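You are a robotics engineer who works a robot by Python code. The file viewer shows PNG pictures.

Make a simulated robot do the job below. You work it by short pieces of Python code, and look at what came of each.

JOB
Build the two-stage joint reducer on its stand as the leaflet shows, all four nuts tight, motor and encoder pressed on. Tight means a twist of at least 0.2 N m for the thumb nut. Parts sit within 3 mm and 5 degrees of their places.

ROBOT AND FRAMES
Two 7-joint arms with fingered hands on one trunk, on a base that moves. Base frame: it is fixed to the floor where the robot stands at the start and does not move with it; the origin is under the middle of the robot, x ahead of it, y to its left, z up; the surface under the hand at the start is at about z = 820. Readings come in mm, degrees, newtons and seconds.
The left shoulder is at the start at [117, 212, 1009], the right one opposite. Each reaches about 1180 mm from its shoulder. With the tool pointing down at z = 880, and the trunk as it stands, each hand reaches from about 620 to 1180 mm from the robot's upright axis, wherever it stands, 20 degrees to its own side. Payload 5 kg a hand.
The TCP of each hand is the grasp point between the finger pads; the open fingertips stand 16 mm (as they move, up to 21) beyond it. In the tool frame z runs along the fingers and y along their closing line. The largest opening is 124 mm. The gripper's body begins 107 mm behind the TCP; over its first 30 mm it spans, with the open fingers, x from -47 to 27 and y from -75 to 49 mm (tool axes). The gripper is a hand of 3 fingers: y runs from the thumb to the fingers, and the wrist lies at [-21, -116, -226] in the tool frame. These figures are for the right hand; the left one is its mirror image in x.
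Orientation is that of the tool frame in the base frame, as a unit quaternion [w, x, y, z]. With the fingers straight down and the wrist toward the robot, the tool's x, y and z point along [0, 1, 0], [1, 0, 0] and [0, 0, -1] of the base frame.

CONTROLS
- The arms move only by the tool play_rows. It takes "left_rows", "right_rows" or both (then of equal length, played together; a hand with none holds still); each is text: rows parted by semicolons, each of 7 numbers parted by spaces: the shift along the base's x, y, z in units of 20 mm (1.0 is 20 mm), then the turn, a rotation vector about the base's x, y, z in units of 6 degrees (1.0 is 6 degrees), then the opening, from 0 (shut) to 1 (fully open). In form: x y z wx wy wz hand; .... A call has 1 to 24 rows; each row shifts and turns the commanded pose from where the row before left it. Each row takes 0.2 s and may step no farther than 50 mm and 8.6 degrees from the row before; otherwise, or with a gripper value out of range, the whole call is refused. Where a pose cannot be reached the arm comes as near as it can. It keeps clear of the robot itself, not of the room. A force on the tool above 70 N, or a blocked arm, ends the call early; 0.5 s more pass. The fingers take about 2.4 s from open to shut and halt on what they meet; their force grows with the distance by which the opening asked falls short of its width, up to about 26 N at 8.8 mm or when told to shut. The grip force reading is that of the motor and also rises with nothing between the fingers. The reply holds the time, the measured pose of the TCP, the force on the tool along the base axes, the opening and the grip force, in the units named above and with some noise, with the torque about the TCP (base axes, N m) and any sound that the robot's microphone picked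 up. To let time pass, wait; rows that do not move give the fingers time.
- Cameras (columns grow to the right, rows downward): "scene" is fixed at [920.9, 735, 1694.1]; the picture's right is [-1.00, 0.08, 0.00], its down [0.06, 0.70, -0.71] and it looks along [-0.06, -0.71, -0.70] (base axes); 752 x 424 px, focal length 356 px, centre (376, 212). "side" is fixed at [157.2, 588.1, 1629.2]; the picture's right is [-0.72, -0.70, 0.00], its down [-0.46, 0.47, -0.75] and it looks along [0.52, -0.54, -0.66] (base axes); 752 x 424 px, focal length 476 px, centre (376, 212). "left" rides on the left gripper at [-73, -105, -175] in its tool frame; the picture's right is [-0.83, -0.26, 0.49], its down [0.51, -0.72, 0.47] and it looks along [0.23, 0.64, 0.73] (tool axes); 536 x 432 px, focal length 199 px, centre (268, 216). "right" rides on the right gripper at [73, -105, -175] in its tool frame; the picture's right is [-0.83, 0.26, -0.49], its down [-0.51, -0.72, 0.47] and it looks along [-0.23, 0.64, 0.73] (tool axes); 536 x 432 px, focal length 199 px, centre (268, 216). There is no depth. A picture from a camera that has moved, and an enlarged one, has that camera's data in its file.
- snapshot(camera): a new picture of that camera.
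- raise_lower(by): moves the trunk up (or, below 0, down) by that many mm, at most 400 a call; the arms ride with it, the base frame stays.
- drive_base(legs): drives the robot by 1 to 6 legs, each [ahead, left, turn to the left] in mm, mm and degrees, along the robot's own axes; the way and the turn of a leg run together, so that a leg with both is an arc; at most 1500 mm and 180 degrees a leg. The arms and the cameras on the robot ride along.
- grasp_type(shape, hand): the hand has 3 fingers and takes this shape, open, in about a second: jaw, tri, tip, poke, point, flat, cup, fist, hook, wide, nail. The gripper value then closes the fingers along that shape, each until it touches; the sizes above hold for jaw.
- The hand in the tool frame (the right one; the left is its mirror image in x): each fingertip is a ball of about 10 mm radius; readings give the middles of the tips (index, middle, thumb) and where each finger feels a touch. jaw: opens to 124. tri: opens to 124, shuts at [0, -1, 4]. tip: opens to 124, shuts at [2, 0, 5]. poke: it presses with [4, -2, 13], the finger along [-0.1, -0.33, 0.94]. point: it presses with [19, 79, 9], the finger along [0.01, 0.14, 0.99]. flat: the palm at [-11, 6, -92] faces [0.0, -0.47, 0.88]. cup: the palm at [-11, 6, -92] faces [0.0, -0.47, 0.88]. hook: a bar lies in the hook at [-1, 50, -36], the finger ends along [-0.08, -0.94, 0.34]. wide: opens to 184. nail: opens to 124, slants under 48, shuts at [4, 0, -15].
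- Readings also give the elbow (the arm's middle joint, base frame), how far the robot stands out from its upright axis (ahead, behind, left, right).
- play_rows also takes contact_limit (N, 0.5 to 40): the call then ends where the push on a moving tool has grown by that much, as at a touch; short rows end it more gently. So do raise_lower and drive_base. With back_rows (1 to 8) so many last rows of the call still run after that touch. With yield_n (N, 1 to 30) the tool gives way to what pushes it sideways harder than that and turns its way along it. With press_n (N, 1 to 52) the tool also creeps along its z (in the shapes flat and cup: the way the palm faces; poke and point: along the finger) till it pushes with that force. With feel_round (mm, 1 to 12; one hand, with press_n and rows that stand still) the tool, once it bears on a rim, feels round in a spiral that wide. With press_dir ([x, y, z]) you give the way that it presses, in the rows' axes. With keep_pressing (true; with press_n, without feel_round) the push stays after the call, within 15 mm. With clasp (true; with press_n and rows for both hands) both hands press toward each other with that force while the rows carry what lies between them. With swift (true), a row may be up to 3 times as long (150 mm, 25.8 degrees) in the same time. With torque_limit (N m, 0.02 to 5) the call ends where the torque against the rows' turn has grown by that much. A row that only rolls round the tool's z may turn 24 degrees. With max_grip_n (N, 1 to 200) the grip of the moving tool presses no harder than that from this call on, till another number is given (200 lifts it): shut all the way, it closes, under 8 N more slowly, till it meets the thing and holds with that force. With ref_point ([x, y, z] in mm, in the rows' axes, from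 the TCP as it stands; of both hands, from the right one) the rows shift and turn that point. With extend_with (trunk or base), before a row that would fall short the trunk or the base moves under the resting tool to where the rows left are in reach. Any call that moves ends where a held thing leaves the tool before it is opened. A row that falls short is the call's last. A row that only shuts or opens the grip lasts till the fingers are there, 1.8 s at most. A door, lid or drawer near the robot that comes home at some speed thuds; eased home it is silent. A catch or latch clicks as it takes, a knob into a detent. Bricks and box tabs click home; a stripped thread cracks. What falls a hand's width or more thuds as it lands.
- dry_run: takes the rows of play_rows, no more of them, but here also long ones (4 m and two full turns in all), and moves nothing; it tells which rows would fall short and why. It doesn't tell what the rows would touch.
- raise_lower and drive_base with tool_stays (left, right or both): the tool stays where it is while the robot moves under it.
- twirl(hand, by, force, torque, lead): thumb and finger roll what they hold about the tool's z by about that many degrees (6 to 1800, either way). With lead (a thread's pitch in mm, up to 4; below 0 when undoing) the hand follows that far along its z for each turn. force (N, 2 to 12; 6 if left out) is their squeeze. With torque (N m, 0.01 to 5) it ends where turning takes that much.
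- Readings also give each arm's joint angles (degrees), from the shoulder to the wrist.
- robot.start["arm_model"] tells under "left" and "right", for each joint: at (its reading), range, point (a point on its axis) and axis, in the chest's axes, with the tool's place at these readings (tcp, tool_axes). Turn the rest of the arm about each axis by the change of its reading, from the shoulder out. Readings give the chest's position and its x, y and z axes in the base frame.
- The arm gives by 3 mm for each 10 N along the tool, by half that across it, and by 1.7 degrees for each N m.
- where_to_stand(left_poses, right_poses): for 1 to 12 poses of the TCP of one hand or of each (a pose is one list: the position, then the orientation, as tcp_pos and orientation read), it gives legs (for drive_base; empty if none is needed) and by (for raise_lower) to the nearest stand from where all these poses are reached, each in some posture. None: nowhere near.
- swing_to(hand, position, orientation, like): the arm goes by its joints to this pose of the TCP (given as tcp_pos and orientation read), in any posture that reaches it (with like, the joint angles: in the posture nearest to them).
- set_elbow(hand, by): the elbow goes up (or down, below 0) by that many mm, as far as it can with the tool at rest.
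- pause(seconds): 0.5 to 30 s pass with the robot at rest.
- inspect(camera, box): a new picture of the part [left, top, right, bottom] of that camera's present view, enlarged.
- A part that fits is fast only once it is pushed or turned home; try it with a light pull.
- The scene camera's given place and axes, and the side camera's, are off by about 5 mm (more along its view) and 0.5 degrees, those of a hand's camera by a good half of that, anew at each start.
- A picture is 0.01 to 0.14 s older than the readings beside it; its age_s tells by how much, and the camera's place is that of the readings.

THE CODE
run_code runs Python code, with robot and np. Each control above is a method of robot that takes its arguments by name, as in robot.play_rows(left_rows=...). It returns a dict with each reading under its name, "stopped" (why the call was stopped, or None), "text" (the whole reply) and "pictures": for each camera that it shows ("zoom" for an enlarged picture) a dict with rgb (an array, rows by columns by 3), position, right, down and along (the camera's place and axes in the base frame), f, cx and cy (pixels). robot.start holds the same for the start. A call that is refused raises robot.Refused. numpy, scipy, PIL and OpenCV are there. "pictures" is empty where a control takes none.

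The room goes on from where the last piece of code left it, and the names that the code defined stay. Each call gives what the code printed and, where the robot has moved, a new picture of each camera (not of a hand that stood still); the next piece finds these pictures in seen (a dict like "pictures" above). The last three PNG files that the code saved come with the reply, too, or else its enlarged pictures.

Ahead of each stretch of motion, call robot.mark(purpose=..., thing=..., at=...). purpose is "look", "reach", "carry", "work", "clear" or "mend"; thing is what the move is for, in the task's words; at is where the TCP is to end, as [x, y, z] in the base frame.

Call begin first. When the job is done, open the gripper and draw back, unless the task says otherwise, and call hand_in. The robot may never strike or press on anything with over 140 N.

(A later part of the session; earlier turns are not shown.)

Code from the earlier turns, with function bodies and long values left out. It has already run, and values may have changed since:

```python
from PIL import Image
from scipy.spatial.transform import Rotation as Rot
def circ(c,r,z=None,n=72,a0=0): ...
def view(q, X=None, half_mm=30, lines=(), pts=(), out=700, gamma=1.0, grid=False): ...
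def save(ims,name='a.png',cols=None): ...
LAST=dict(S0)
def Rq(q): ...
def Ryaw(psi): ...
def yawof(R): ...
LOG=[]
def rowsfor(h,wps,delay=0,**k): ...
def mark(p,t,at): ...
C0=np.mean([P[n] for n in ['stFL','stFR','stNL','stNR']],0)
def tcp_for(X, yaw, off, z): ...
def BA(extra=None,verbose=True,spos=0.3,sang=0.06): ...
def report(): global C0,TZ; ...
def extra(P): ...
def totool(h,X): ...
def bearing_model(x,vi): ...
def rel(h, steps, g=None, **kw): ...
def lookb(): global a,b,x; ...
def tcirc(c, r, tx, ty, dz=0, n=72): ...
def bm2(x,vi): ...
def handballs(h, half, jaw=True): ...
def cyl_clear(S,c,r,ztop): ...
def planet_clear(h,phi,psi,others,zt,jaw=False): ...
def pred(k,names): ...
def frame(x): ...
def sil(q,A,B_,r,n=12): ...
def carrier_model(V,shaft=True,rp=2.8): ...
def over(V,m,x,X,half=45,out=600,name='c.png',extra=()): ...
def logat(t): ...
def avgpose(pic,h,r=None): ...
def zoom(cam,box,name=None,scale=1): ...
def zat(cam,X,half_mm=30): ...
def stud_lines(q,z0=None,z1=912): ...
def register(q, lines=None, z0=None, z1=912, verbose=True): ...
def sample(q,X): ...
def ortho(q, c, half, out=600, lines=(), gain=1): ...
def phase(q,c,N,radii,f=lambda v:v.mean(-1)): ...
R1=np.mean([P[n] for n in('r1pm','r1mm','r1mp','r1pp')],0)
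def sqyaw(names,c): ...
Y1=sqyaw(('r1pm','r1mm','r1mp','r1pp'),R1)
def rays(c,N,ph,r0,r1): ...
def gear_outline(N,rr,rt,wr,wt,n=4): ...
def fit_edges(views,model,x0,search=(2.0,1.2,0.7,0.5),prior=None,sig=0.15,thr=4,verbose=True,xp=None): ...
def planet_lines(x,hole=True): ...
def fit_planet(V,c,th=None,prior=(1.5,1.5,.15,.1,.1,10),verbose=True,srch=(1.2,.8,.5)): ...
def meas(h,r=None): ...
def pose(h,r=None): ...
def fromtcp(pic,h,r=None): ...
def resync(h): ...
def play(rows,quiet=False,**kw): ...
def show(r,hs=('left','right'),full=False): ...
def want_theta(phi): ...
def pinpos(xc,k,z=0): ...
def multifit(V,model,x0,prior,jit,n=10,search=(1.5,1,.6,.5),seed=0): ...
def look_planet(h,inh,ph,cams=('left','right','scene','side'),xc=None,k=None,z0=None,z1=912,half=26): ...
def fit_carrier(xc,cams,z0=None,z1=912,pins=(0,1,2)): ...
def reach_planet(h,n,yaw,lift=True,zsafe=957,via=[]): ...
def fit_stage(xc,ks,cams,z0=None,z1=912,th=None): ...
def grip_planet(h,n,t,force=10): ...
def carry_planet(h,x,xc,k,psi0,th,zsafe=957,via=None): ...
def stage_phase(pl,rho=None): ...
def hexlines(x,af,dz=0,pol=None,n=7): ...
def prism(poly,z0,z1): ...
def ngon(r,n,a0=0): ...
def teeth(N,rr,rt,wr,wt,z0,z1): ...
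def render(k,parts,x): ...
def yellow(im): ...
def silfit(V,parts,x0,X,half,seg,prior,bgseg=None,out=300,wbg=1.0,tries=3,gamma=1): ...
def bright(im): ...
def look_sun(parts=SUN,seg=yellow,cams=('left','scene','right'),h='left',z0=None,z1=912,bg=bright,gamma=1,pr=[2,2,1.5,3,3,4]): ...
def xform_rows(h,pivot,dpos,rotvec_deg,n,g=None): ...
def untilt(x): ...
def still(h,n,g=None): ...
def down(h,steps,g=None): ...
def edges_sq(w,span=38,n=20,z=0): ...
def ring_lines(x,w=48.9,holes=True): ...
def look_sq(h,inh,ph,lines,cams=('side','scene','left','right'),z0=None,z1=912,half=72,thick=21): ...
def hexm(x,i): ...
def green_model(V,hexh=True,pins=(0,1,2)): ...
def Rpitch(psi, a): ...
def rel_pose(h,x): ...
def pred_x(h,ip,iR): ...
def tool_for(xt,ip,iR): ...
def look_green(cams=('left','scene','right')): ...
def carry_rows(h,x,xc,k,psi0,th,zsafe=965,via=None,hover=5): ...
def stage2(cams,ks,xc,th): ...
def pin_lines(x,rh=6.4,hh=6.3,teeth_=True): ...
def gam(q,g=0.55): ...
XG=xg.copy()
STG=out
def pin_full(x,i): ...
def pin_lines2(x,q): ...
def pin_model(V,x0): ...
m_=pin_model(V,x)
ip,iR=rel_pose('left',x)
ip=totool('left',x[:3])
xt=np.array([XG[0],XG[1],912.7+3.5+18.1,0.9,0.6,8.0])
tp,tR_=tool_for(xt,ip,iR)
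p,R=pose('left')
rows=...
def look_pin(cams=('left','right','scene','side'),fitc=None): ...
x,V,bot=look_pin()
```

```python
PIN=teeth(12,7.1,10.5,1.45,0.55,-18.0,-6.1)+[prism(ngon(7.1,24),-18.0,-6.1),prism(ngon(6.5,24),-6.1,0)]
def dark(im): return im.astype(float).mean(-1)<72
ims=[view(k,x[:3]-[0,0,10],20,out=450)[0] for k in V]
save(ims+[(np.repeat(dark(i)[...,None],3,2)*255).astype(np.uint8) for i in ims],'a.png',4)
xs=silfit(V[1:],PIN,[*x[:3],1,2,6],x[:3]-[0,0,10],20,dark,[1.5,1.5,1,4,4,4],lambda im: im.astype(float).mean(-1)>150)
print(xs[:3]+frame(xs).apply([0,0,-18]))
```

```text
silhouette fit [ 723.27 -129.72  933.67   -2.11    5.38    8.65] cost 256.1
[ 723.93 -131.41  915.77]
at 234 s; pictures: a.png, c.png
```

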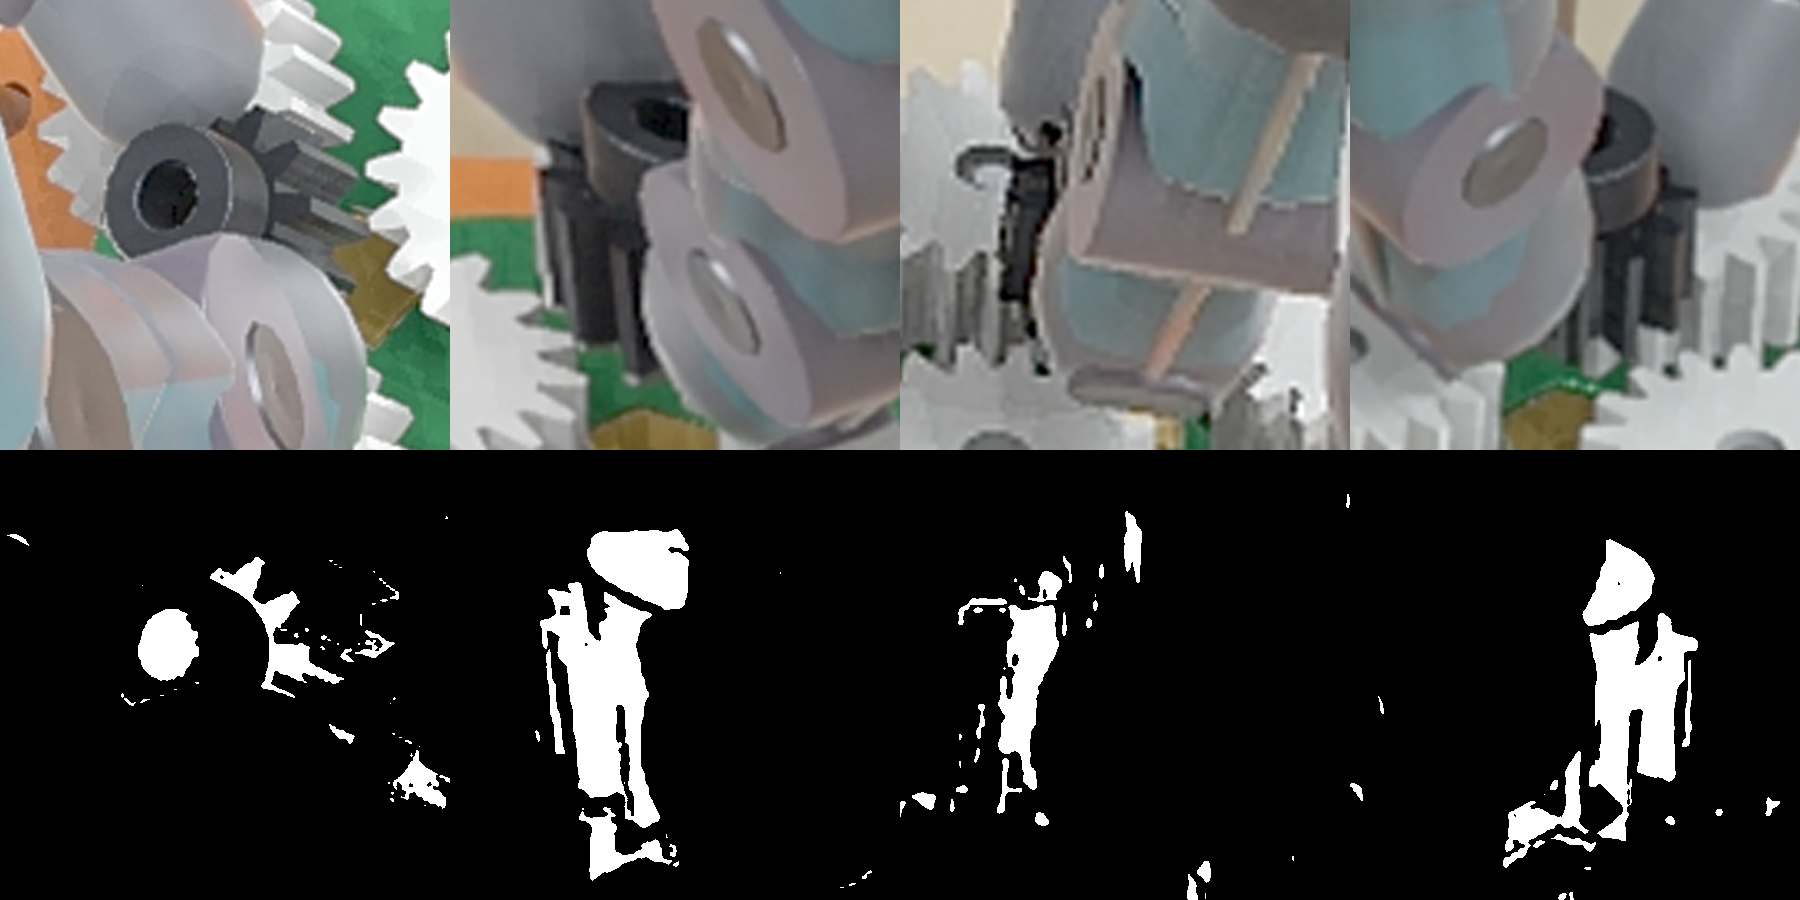

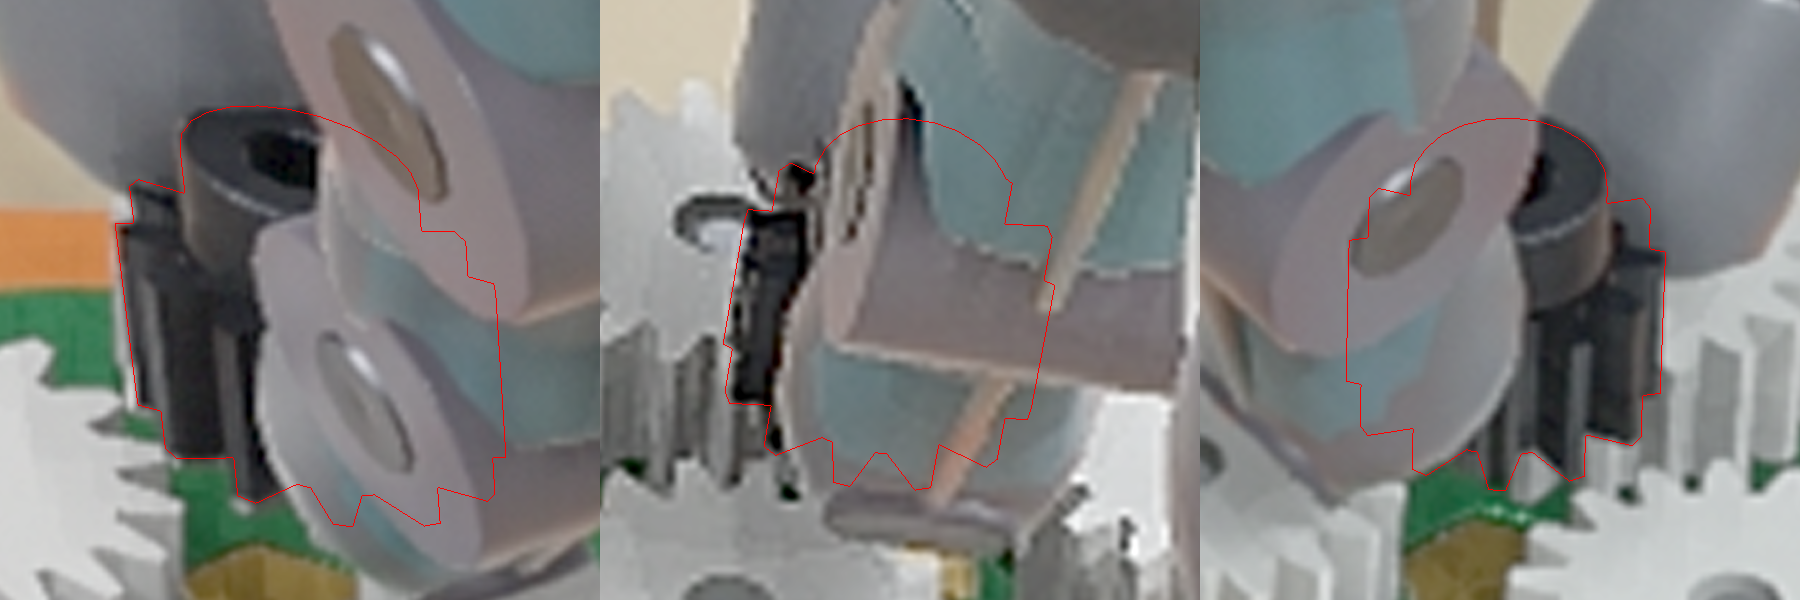

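```python
bot=np.array([723.8,-131.1,915.8])
rows=xform_rows('left',bot,[-0.8,0.6,-1.6],[2.5,2.0,0],2)+down('left',[0.9,0.8,0.7,0.6])
r=play({'left':rows},contact_limit=1.5)
p,R=pose('left'); X=p+R.apply(ip)
V=[gam(register(zat(c_,X-[0,0,12],62),z0=897) if c_ in('left','right') else zat(c_,X-[0,0,6],30)) for c_ in ('right','scene','side','left')]
xs=silfit(V[:3],PIN,[*X,0,2,8],X-[0,0,10],20,dark,[1.5,1.5,1,4,4,4],lambda im: im.astype(float).mean(-1)>150)
print(xs[:3]+frame(xs).apply([0,0,-18]),XG)
```

```text
t=236.3 stopped=stopped in row 6 (left hand): the force on the tool changed by as much as was asked; the commanded pose now lies on the row's line, as far along as the tool got
 left pos [ 724.  -133.2  930.2] (est [ 724.  -133.2  930.2]) yaw -87.6 tilt(1.4,4.5) F [0.1, 0.0, 0.4] T [-0.02, -0.01, 0.02] w 19.9 gf 9.2
  left_touch: [[-3.0, 9.5, 5.9], None, [-2.3, -7.6, 3.8]]
  stopped in row 6 (left hand): the force on the tool changed by as much as was asked; the commanded pose now lies on the row's line, as far along as the tool got
reg right [0.21 0.4  0.  ]
reg left [-1.41 -0.26  0.  ]
silhouette fit [ 721.76 -130.97  929.86   -0.21    1.79    8.18] cost 259.1
[ 721.83 -131.53  911.87] [ 722.76 -130.34  900.3     0.      0.     52.1 ]
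at 236 s; pictures: scene, left, side, c.png
```

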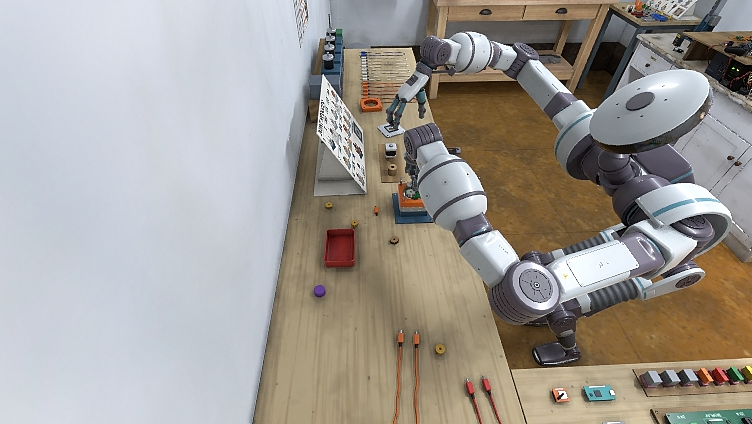

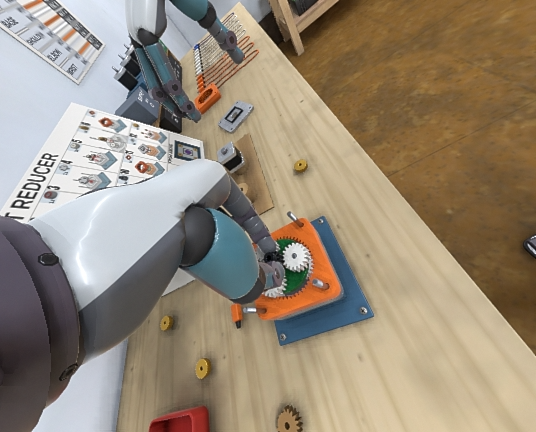

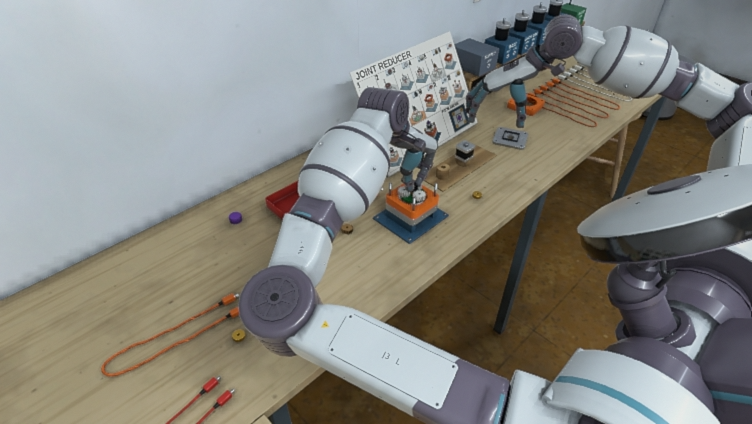

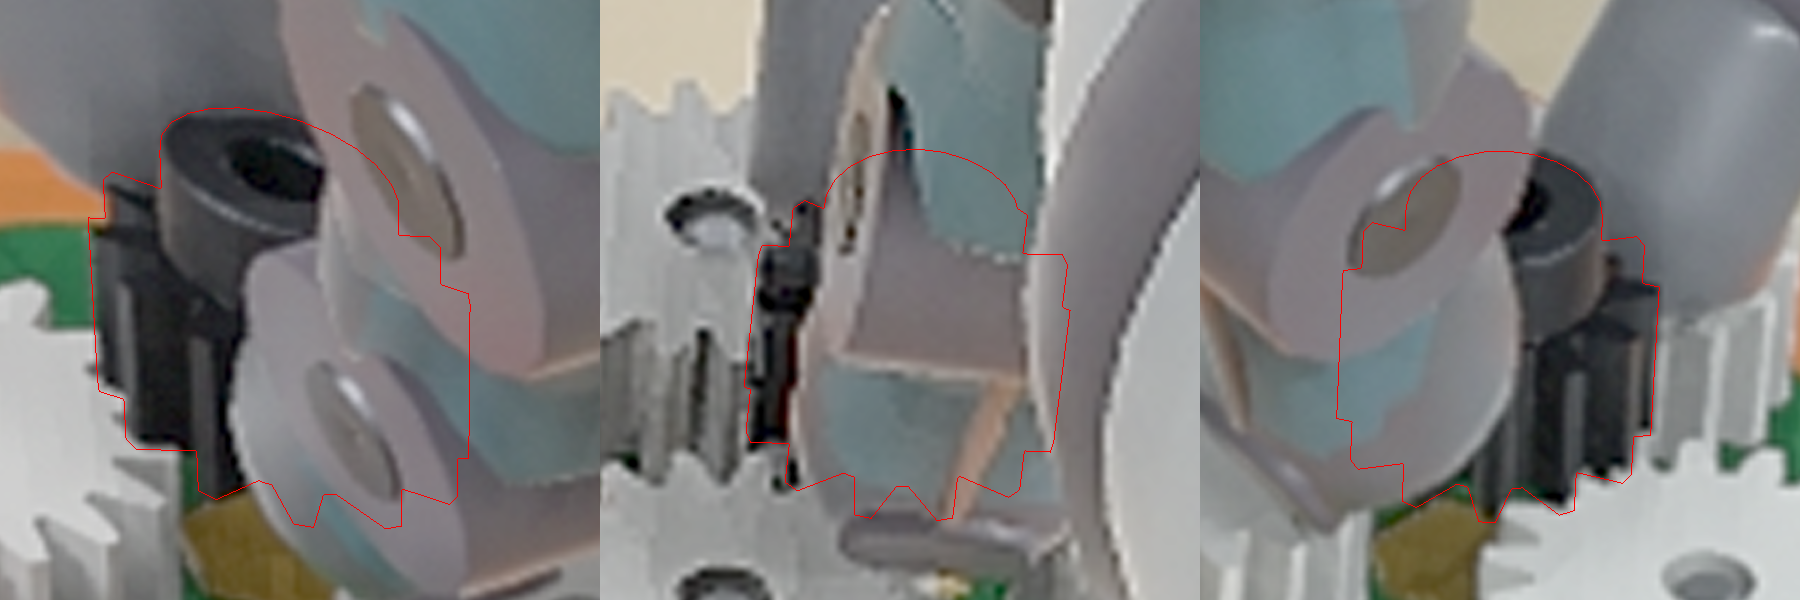

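```python
r=rel('left',[(0.4,0.45,0),(0.3,0.35,-0.1)])
p,R=pose('left'); X=p+R.apply(ip)
V=[gam(register(zat(c_,X-[0,0,12],62),z0=897) if c_ in('left','right') else zat(c_,X-[0,0,6],30)) for c_ in ('right','scene','side','left')]
xs=silfit(V[:3],PIN,[722.5,-130.2,929.8,0,2,8],X-[0,0,10],20,dark,[1.5,1.5,1,4,4,4],lambda im: im.astype(float).mean(-1)>150); Image.open('c.png').save('a.png')
print(xs[:3]+frame(xs).apply([0,0,-18]))
xg,out,V=stage2(('left','right','scene','side'),(0,1,2),XG,(12.3,13.7,8.4))
```

```text
t=236.9 stopped=None
 left pos [ 726.9 -131.8  930.3] (est [ 725.47 -132.19  930.17]) yaw -87.6 tilt(1.4,4.5) F [0.0, -0.2, 0.7] T [-0.02, -0.03, 0.02] w 19.9 gf 9.2
  left_touch: [[-2.9, 9.8, 5.8], None, [-2.0, -7.4, 4.1]]
reg right [0.22 0.35 0.  ]
reg left [-0.61 -0.25  0.  ]
silhouette fit [ 722.77 -130.17  929.93    0.21    1.84    7.97] cost 254.2
[ 722.7  -130.75  911.94]
fit [ 736.63 -112.5   912.64   -0.91    0.31   13.4 ] inliers 245
fit [ 700.23 -127.88  912.42   -0.28   -0.51   14.18] inliers 288
fit [ 731.96 -151.57  912.03   -0.36    0.02    8.64] inliers 214
carrier [ 722.94 -130.65  900.3     0.      0.     53.11] off axis [-0.15 -0.35]
at 237 s; pictures: scene, side, a.png, c.png
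```

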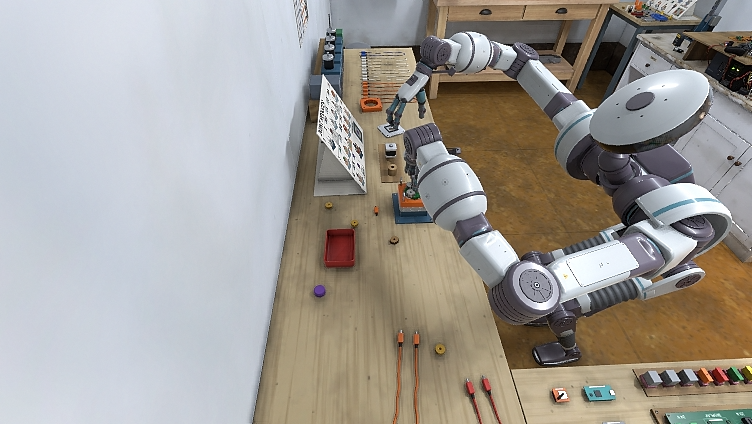

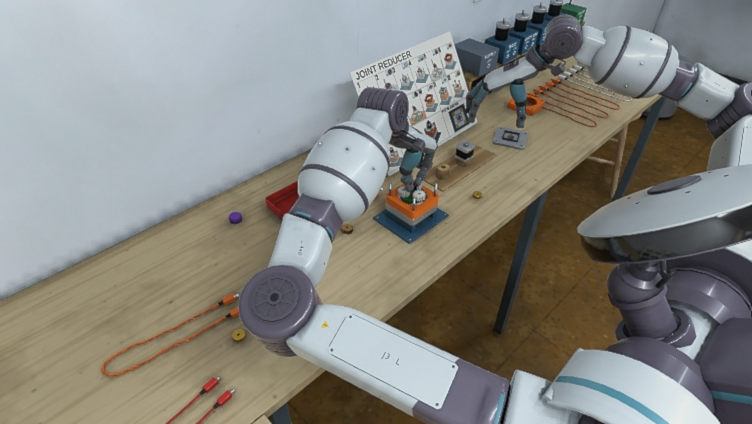

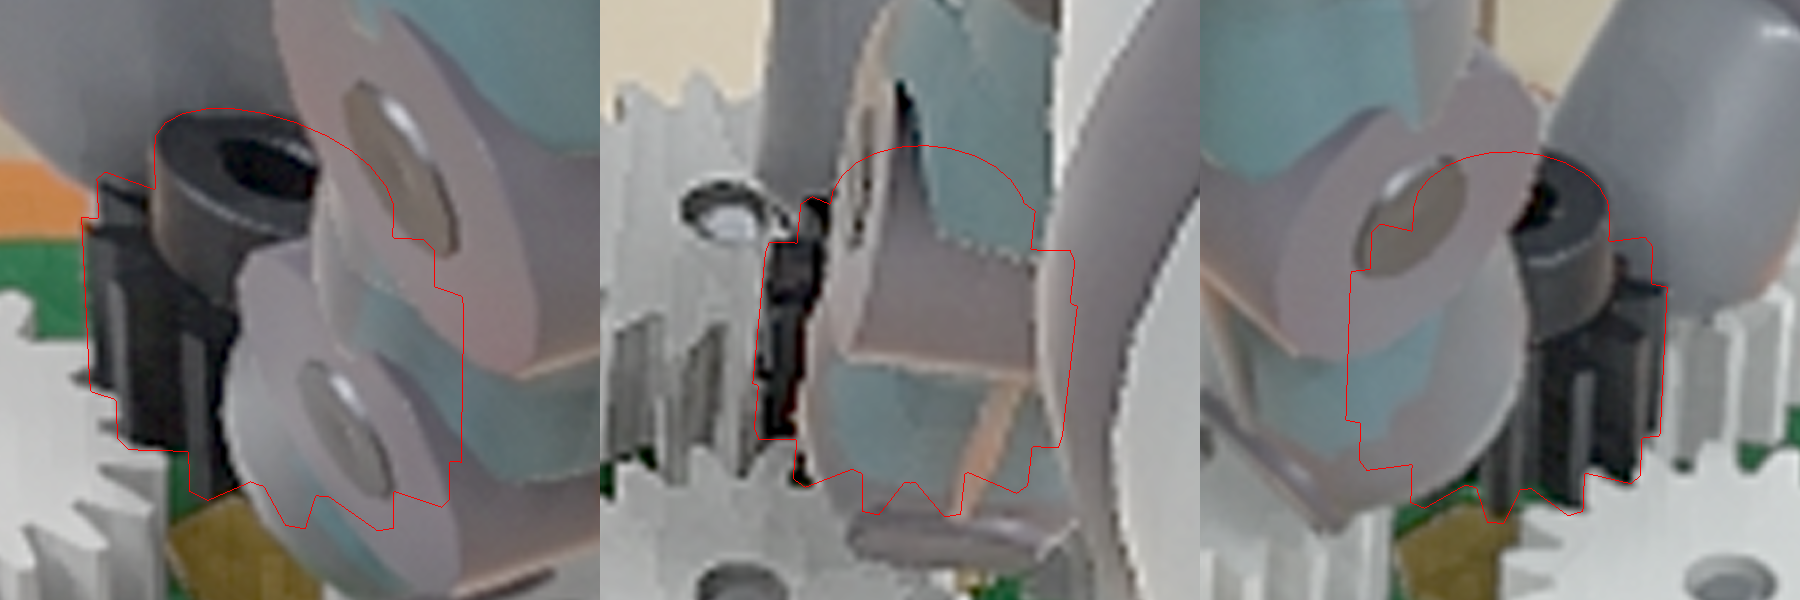

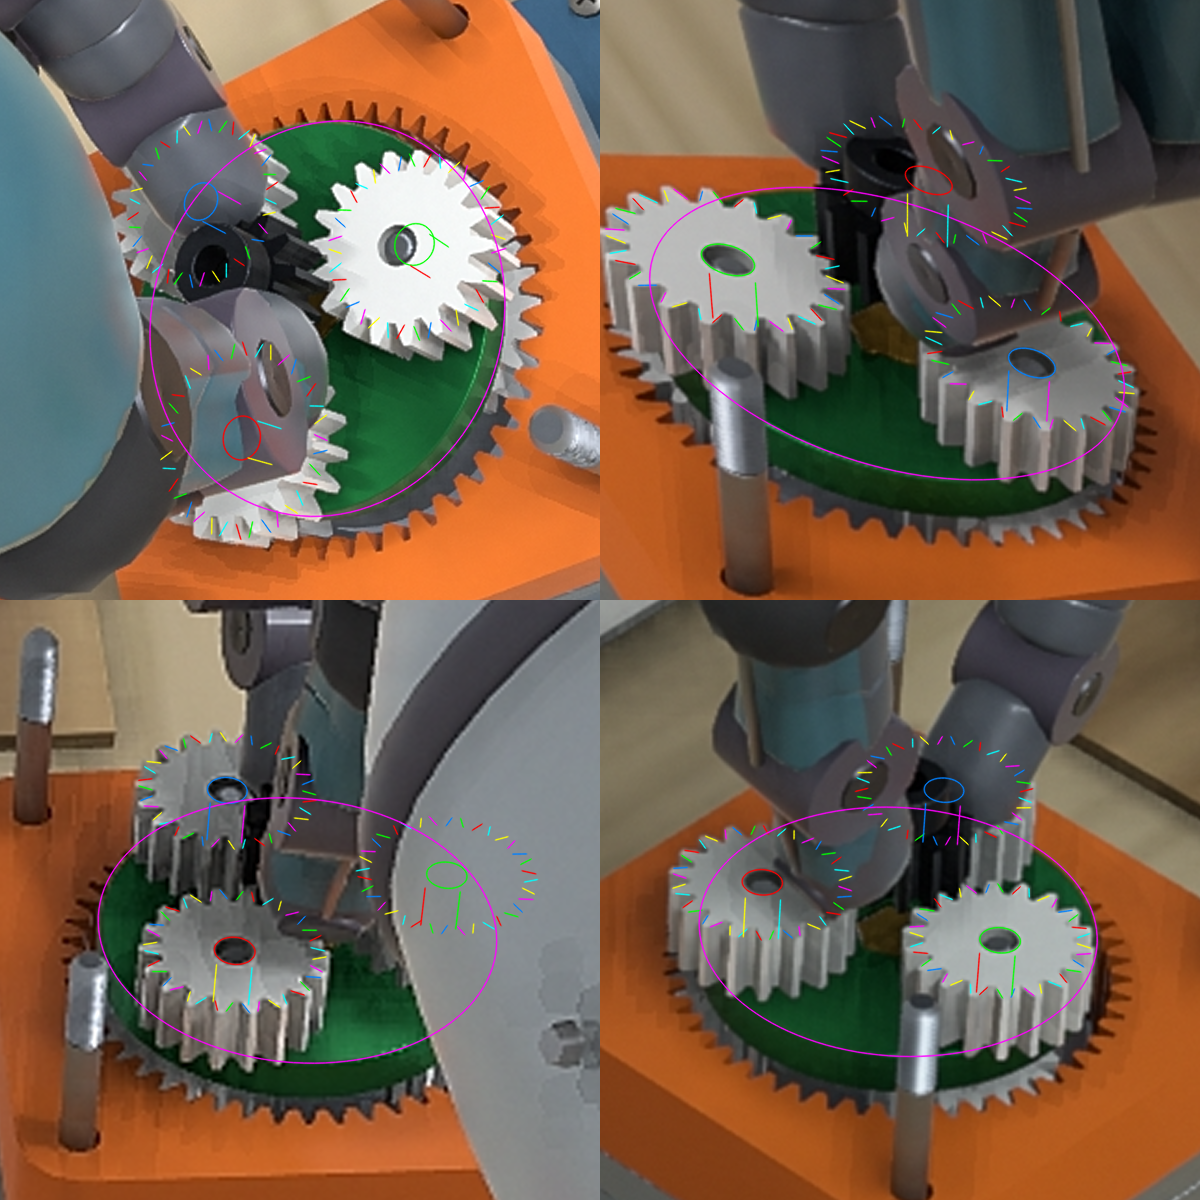

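```python
r=rel('left',[(0,0,0,0,0.18),(0,0,0,0,0.19),(0,0,1.0,0,0.19)])
X=np.array([722.9,-130.6,918.5])
V=[gam(zat(c_,X,30)) for c_ in ('right','scene','side','left')]
over(V,lambda x,i:pin_lines(x),[*X,0,0,8],X-[0,0,4],26)
```

```text
t=238.0 stopped=None
 left pos [ 726.9 -131.6  929.6] (est [ 725.97 -131.98  930.62]) yaw -87.6 tilt(1.4,4.5) F [-0.4, 0.5, -0.2] T [-0.03, 0.02, 0.0] w 22.9 gf 0.0
  left_touch: [[-5.2, 18.4, 13.9], None, None]
at 238 s; pictures: scene, left, side, c.png
```

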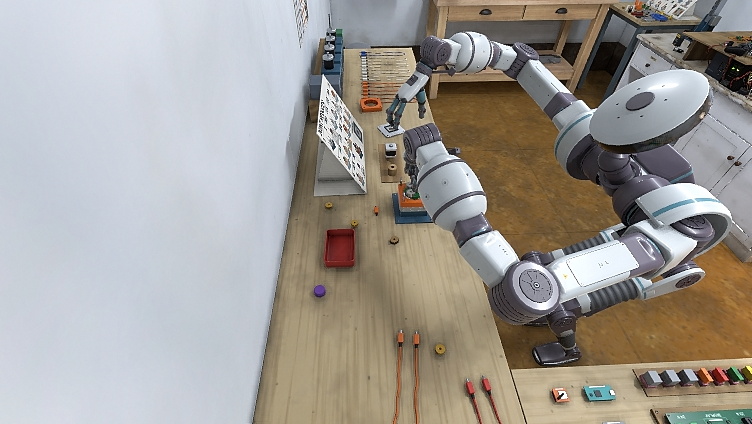

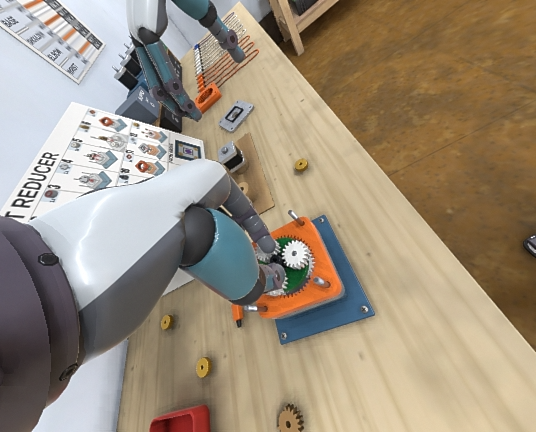

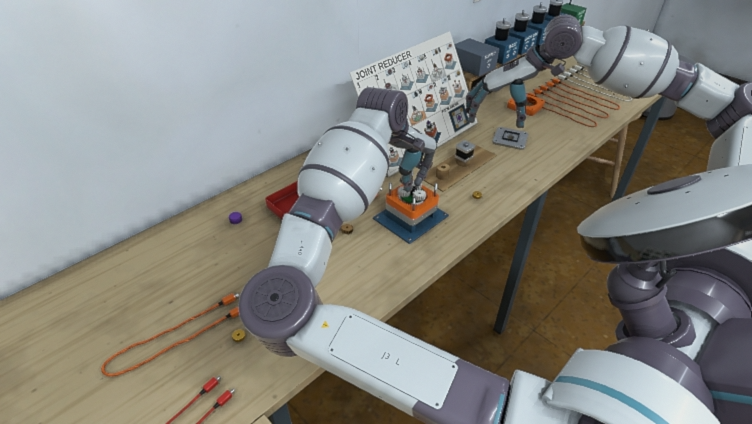

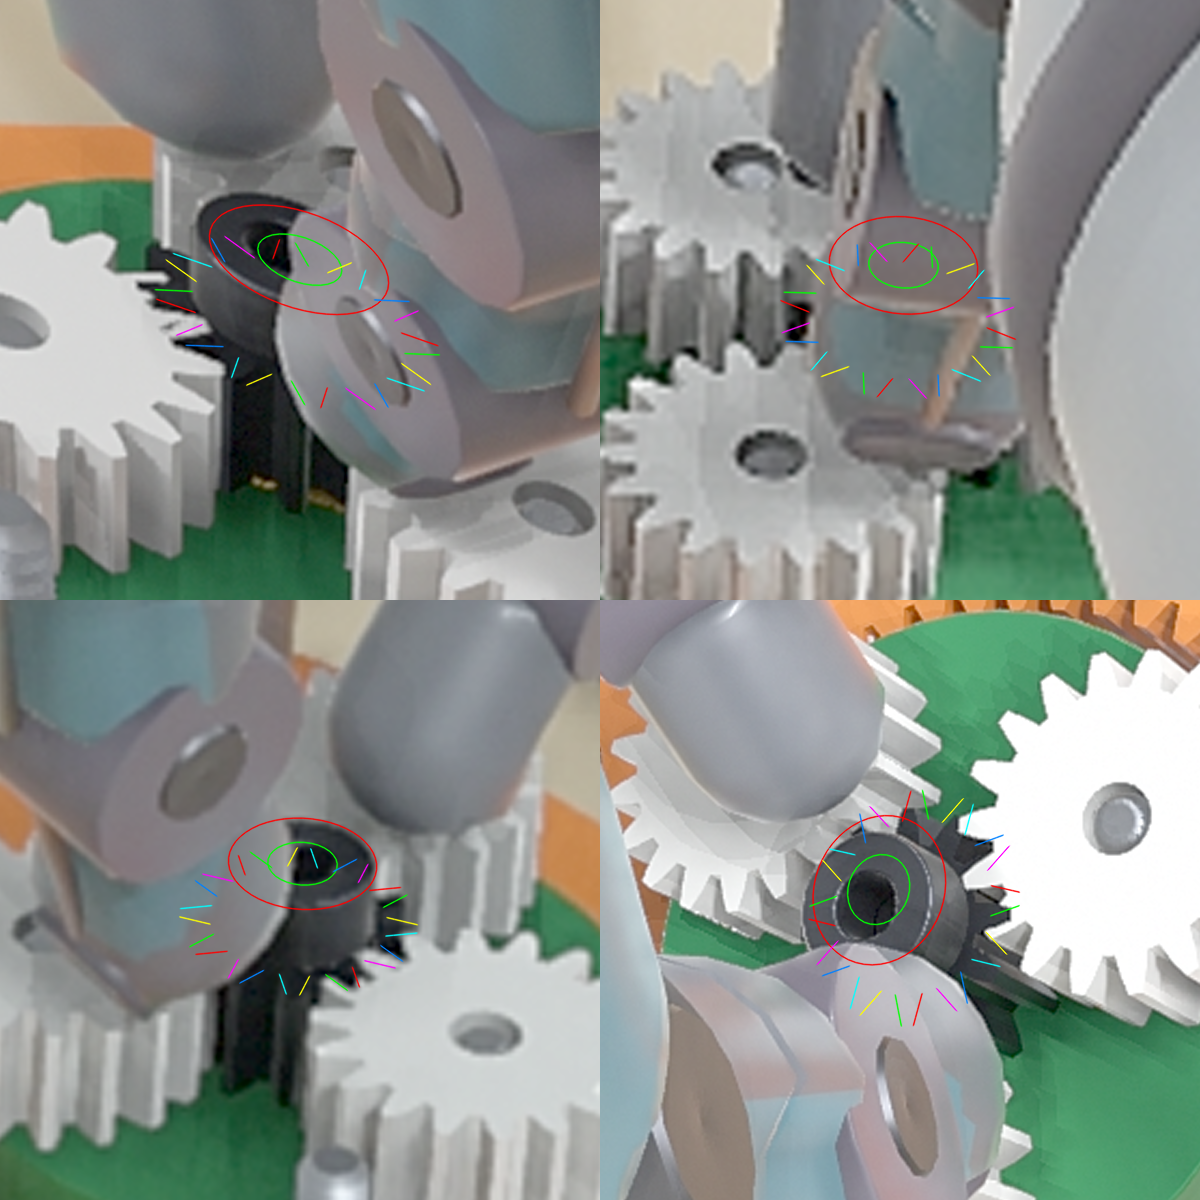

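```python
print([ (round(l['time_s'],1),np.round(l['right_tcp_pos'],1),round(yawof(Rq(l['right_orientation'])),1),l['right_grip_width'],l['right_finger_force'],l.get('right_touch')) for l in LOG if 'right_tcp_pos' in l and 100<l['time_s']<135])
V=[zat(c_,R1,130) for c_ in ('right','side','scene')]
t=tcp_for(R1,4.6,(-3,0),838)
ex=[circ([*(t+Ryaw(4.6).apply([xx,yy,0]))[:2],825],11) for xx,yy in ((9,66),(-16,66),(0,-67))]
over(V,lambda x,i:ring_lines(x,49),np.array([*R1,0,0,Y1]),R1,120,extra=ex)
```

```text
[(101.6, array([ 742. , -428.8,  999.5]), np.float64(31.1), 113.9, 0.0, None), (103.2, array([ 741.9, -428.9,  999.6]), np.float64(31.1), 113.9, 0.0, None), (106.5, array([ 668.8, -839.6,  872.7]), np.float64(31.1), 112.2, 0.1, None), (108.4, array([ 667.8, -841.4,  836.8]), np.float64(31.0), 111.0, 0.1, None), (110.0, array([ 668. , -841.4,  836.9]), np.float64(31.1), 97.4, 17.8, [[9.2, 49.7, 6.3], [-15.2, 50.6, 5.0], [-0.6, -48.1, 5.0]]), (115.8, array([ 725.3, -127.3,  955.5]), np.float64(-2.1), 97.4, 17.8, [[8.4, 49.5, 6.2], [-15.8, 50.2, 4.7], [-1.1, -48.1, 3.2]]), (116.2, array([ 725.2, -127.3,  955.7]), np.float64(-2.1), 97.4, 17.9, [[7.9, 49.9, 6.1], [-15.8, 49.9, 4.9], [-1.0, -48.2, 4.1]]), (120.6, array([ 723.5, -125.4,  949.5]), np.float64(-2.1), 97.3, 18.0, [[7.6, 50.2, 6.4], [-15.7, 49.4, 4.9], [0.7, -47.6, 4.7]]), (128.3, array([ 722. , -126.7,  889.4]), np.float64(-2.1), 96.7, 18.2, [[8.6, 49.5, 5.7], [-16.2, 49.9, 5.0], [-0.3, -48.0, 3.7]]), (132.0, array([ 721.4, -126.6,  886.6]), np.float64(-2.1), 113.9, 0.1, None)]
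at 238 s; pictures: c.png
```

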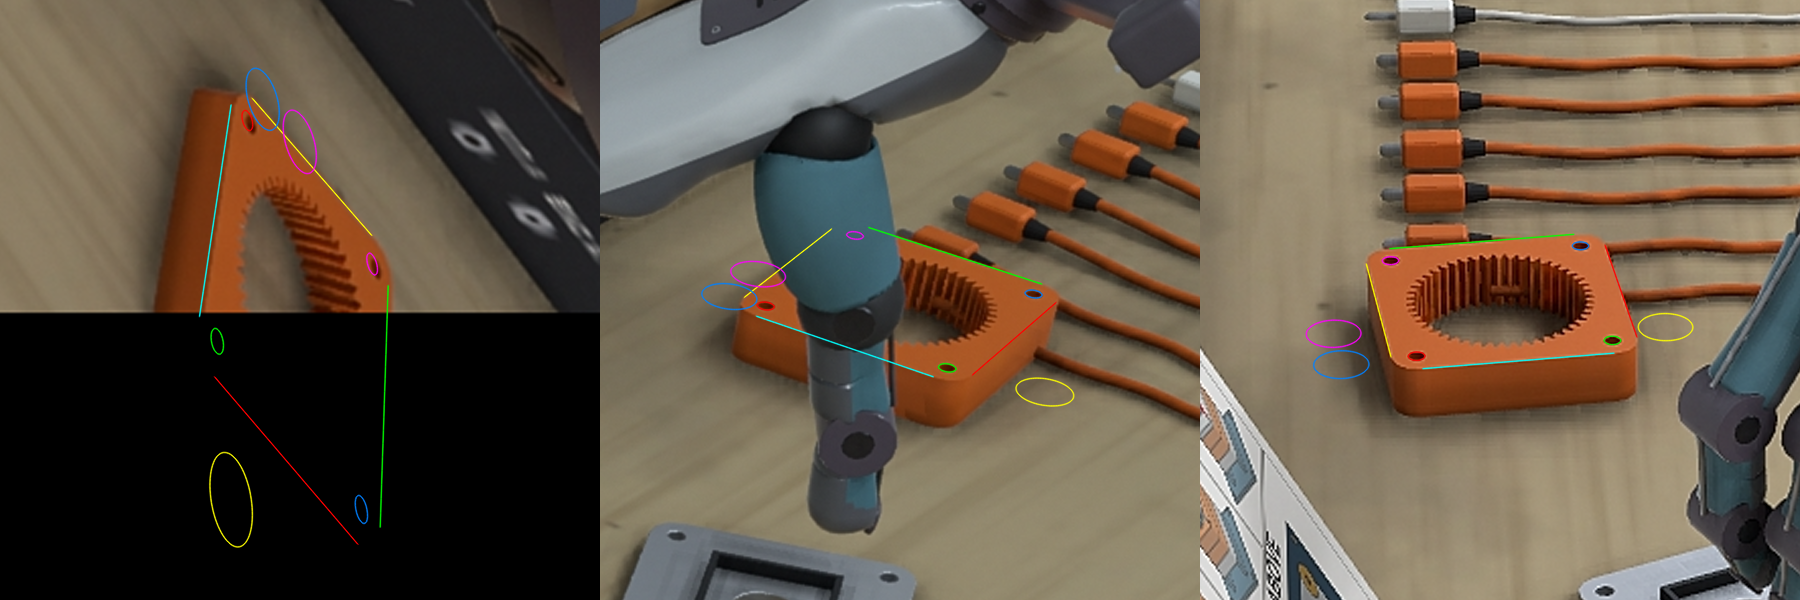

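```python
tR=tcp_for(R1,Y1,(-3,0.7),837.2)
mark('reach','second ring',tR)
p,R=pose('left'); W_L=np.array([735,310,925.])
rl=rowsfor('left',[([p[0],p[1],962],None,0.2),([727,-20,968],-80,0.26),(W_L,-70,0.33)],rad=20,vmax=42,acc=12)
rr=rowsfor('right',[([tR[0],tR[1],880],Y1,0.92),(tR+[0,0,3],Y1,0.91)],rad=25,vend=4,vmax=40,acc=12)
print(len(rl),len(rr))
r=play({'left':rl,'right':rr})
V=[zat(c_,R1,75) for c_ in ('right','side','scene')]
x=multifit(V[:1],lambda x,i:ring_lines(x,49),[*R1,0,0,Y1],(3,3,.2,.3,.3,2),np.array([1,1,0,0,0,.5]),n=4,search=(2.5,1.5,1,.6,.5))
print('seen',totool('right',x[:3]),'BA',totool('right',R1)); over(V,lambda x,i:ring_lines(x,49),x,R1,80); Image.open('c.png').save('a.png')
xg,out,V=stage2(('scene','side','left'),(0,1,2),XG,(13,14,8.5))
Vg=[gam(v) for v in V]
xp=multifit(Vg,lambda x,vi:pin_lines(x,hh=6.1),[722.9,-130.3,918.4,0,0,8],(2,2,1,1,1,5),np.array([.5,.5,.3,0,0,3]),n=8)
over(Vg,lambda x,i:pin_lines(xp,hh=6.1)+sum([planet_lines(o) for o in out],[]),xp,xp[:3]-[0,0,8],45)
```

```text
15 15
t=241.8 stopped=None
 left pos [735.9 308.2 924.7] (est [735.31 309.37 924.89]) yaw -69.7 tilt(0.1,0.1) F [-0.6, -0.7, -0.2] T [-0.03, -0.02, -0.02] w 41.5 gf 0.0
 right pos [ 814.9 -845.9  840.1] (est [ 816.01 -845.29  840.17]) yaw 4.5 tilt(0.1,-0.1) F [0.7, 0.2, -0.6] T [-0.01, 0.03, -0.01] w 114.7 gf 0.0
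fit [ 817.92 -848.48  840.99   -0.03    0.01    4.43] inliers 94
seen [-3.33  1.65 -0.83] BA [-2.72  1.33 -0.81]
fit [ 736.32 -112.06  912.37   -0.12    0.6    13.89] inliers 294
fit [ 700.28 -128.06  912.37    0.4     0.75   15.75] inliers 284
fit [ 732.45 -151.32  912.29   -0.33    0.76   10.85] inliers 284
carrier [ 723.02 -130.48  900.3     0.      0.     54.15] off axis [-0.07 -0.18]
fit [ 721.63 -128.26  919.21   -0.04   -1.81   14.59] inliers 237
at 242 s; pictures: scene, right, left, side, a.png, c.png
```

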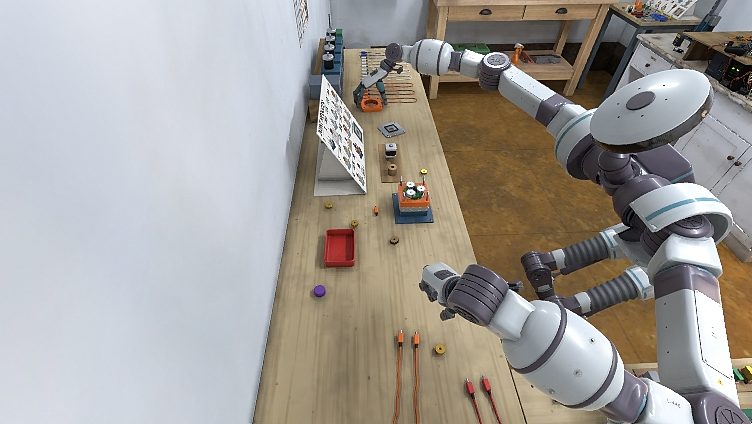

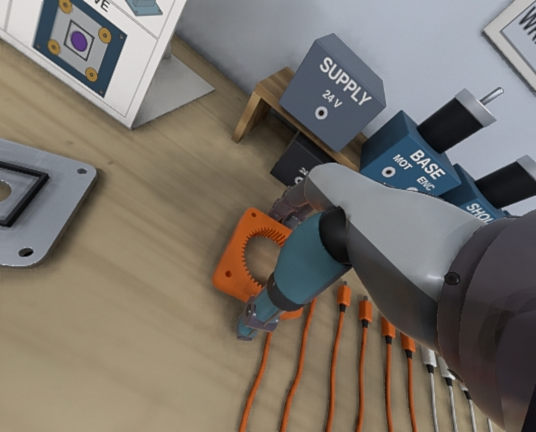

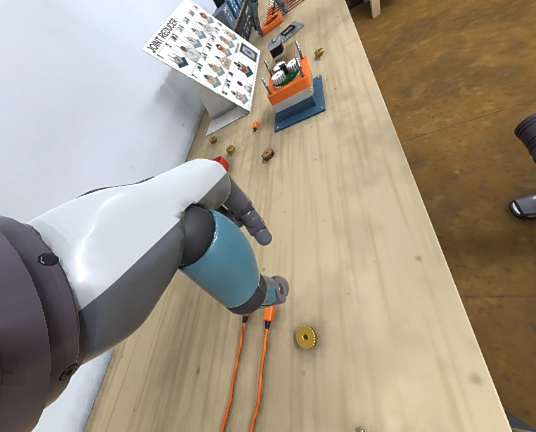

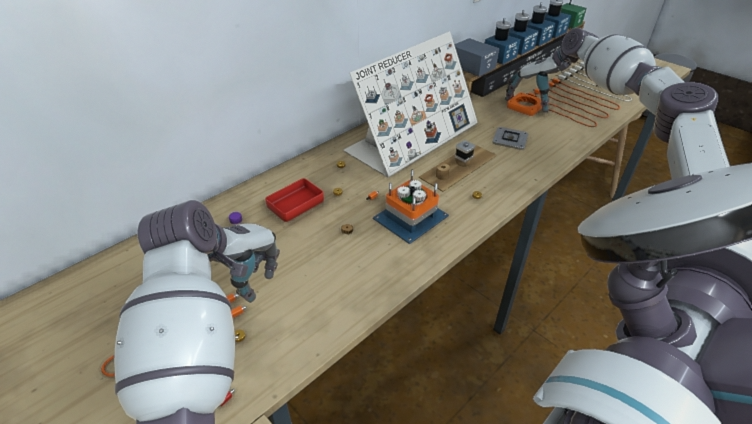

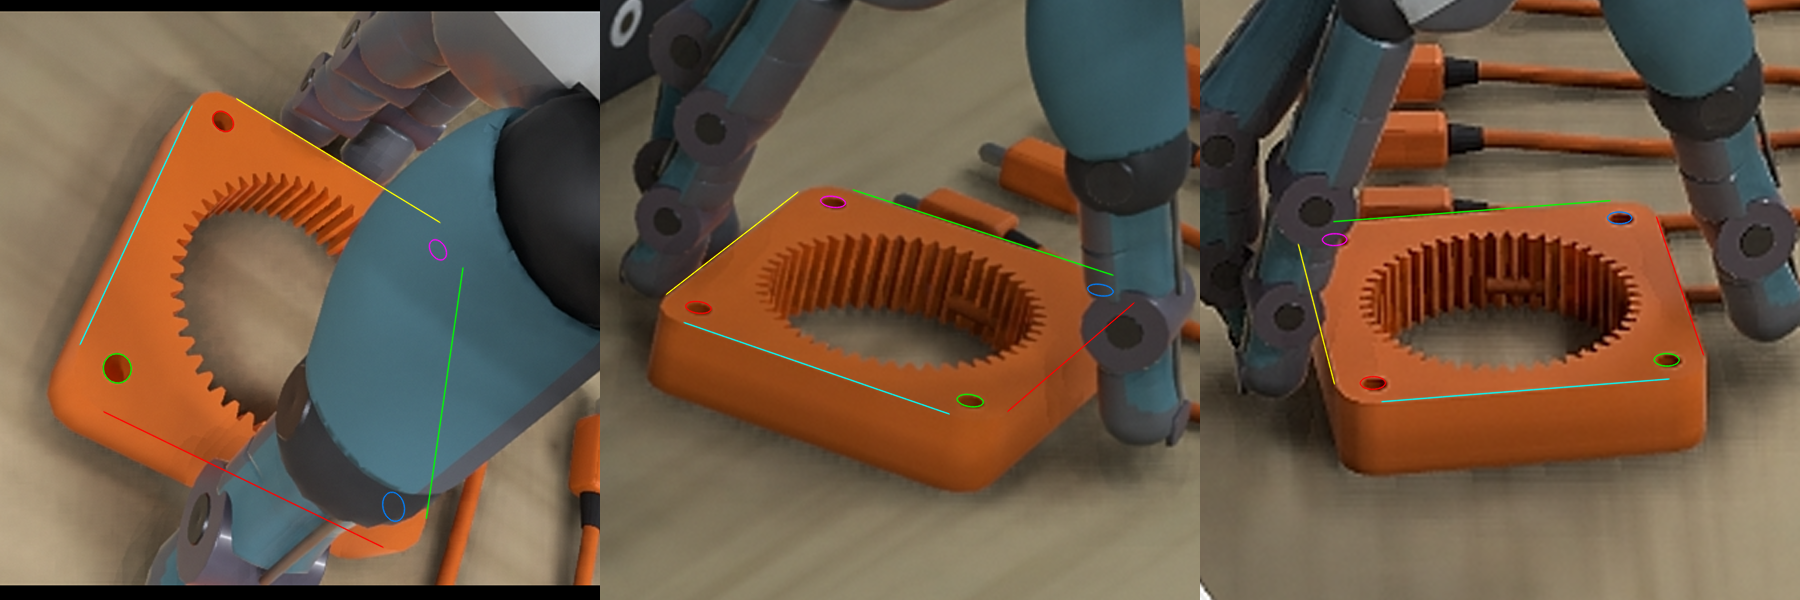

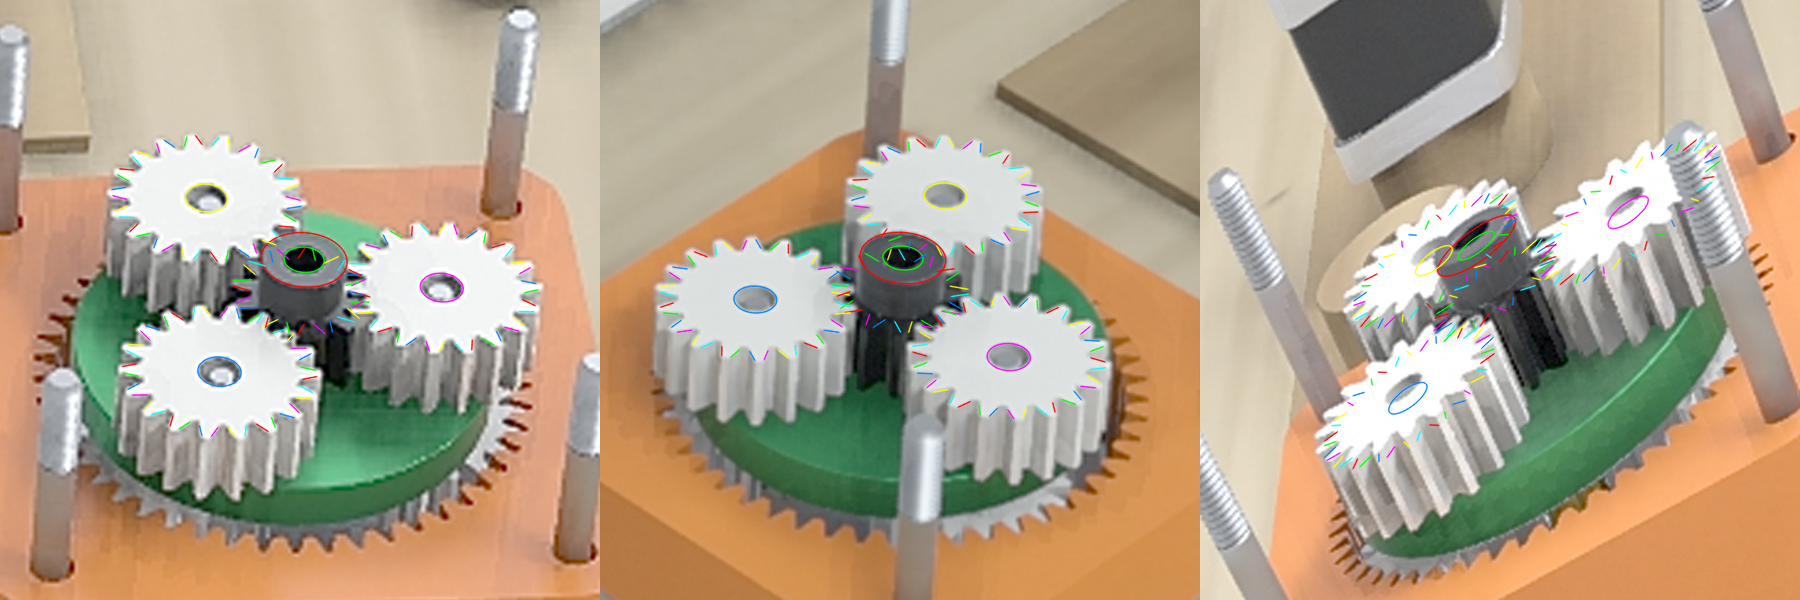

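```python
XG=xg.copy(); STG=out
V=[gam(zat(c_,[722,-129,915],20)) for c_ in ('scene','side')]
xp=multifit(V,lambda x,vi:pin_lines(x,hh=6.1)[:2],[721.8,-128.5,918.6,0,0,8],(2,2,1,.5,.5,5),np.array([.5,.5,.3,0,0,0]),n=8)
print(xp[:2]-C0[:2])
xs=silfit(V,PIN,[*xp[:3],0,0,14],xp[:3]-[0,0,6],20,lambda im: (im.astype(float).mean(-1)<115)&(np.abs(im[...,1].astype(float)-im[...,0])<14),[1.5,1.5,1,1,1,6],lambda im: im.astype(float).mean(-1)>170); Image.open('c.png').save('a.png')
over(V,lambda x,i:pin_lines(xp,hh=6.1)[:2]+[(circ([*C0[:2],xp[2]],6.4),None)],xp,xp[:3]-[0,0,5],22,out=800)
```

```text
fit [ 721.6  -128.24  919.18   -0.58    0.02    6.01] inliers 126
[-1.49  2.06]
silhouette fit [ 721.6  -128.1   919.23    0.38    0.04   13.11] cost 329.7
at 242 s; pictures: a.png, c.png
```

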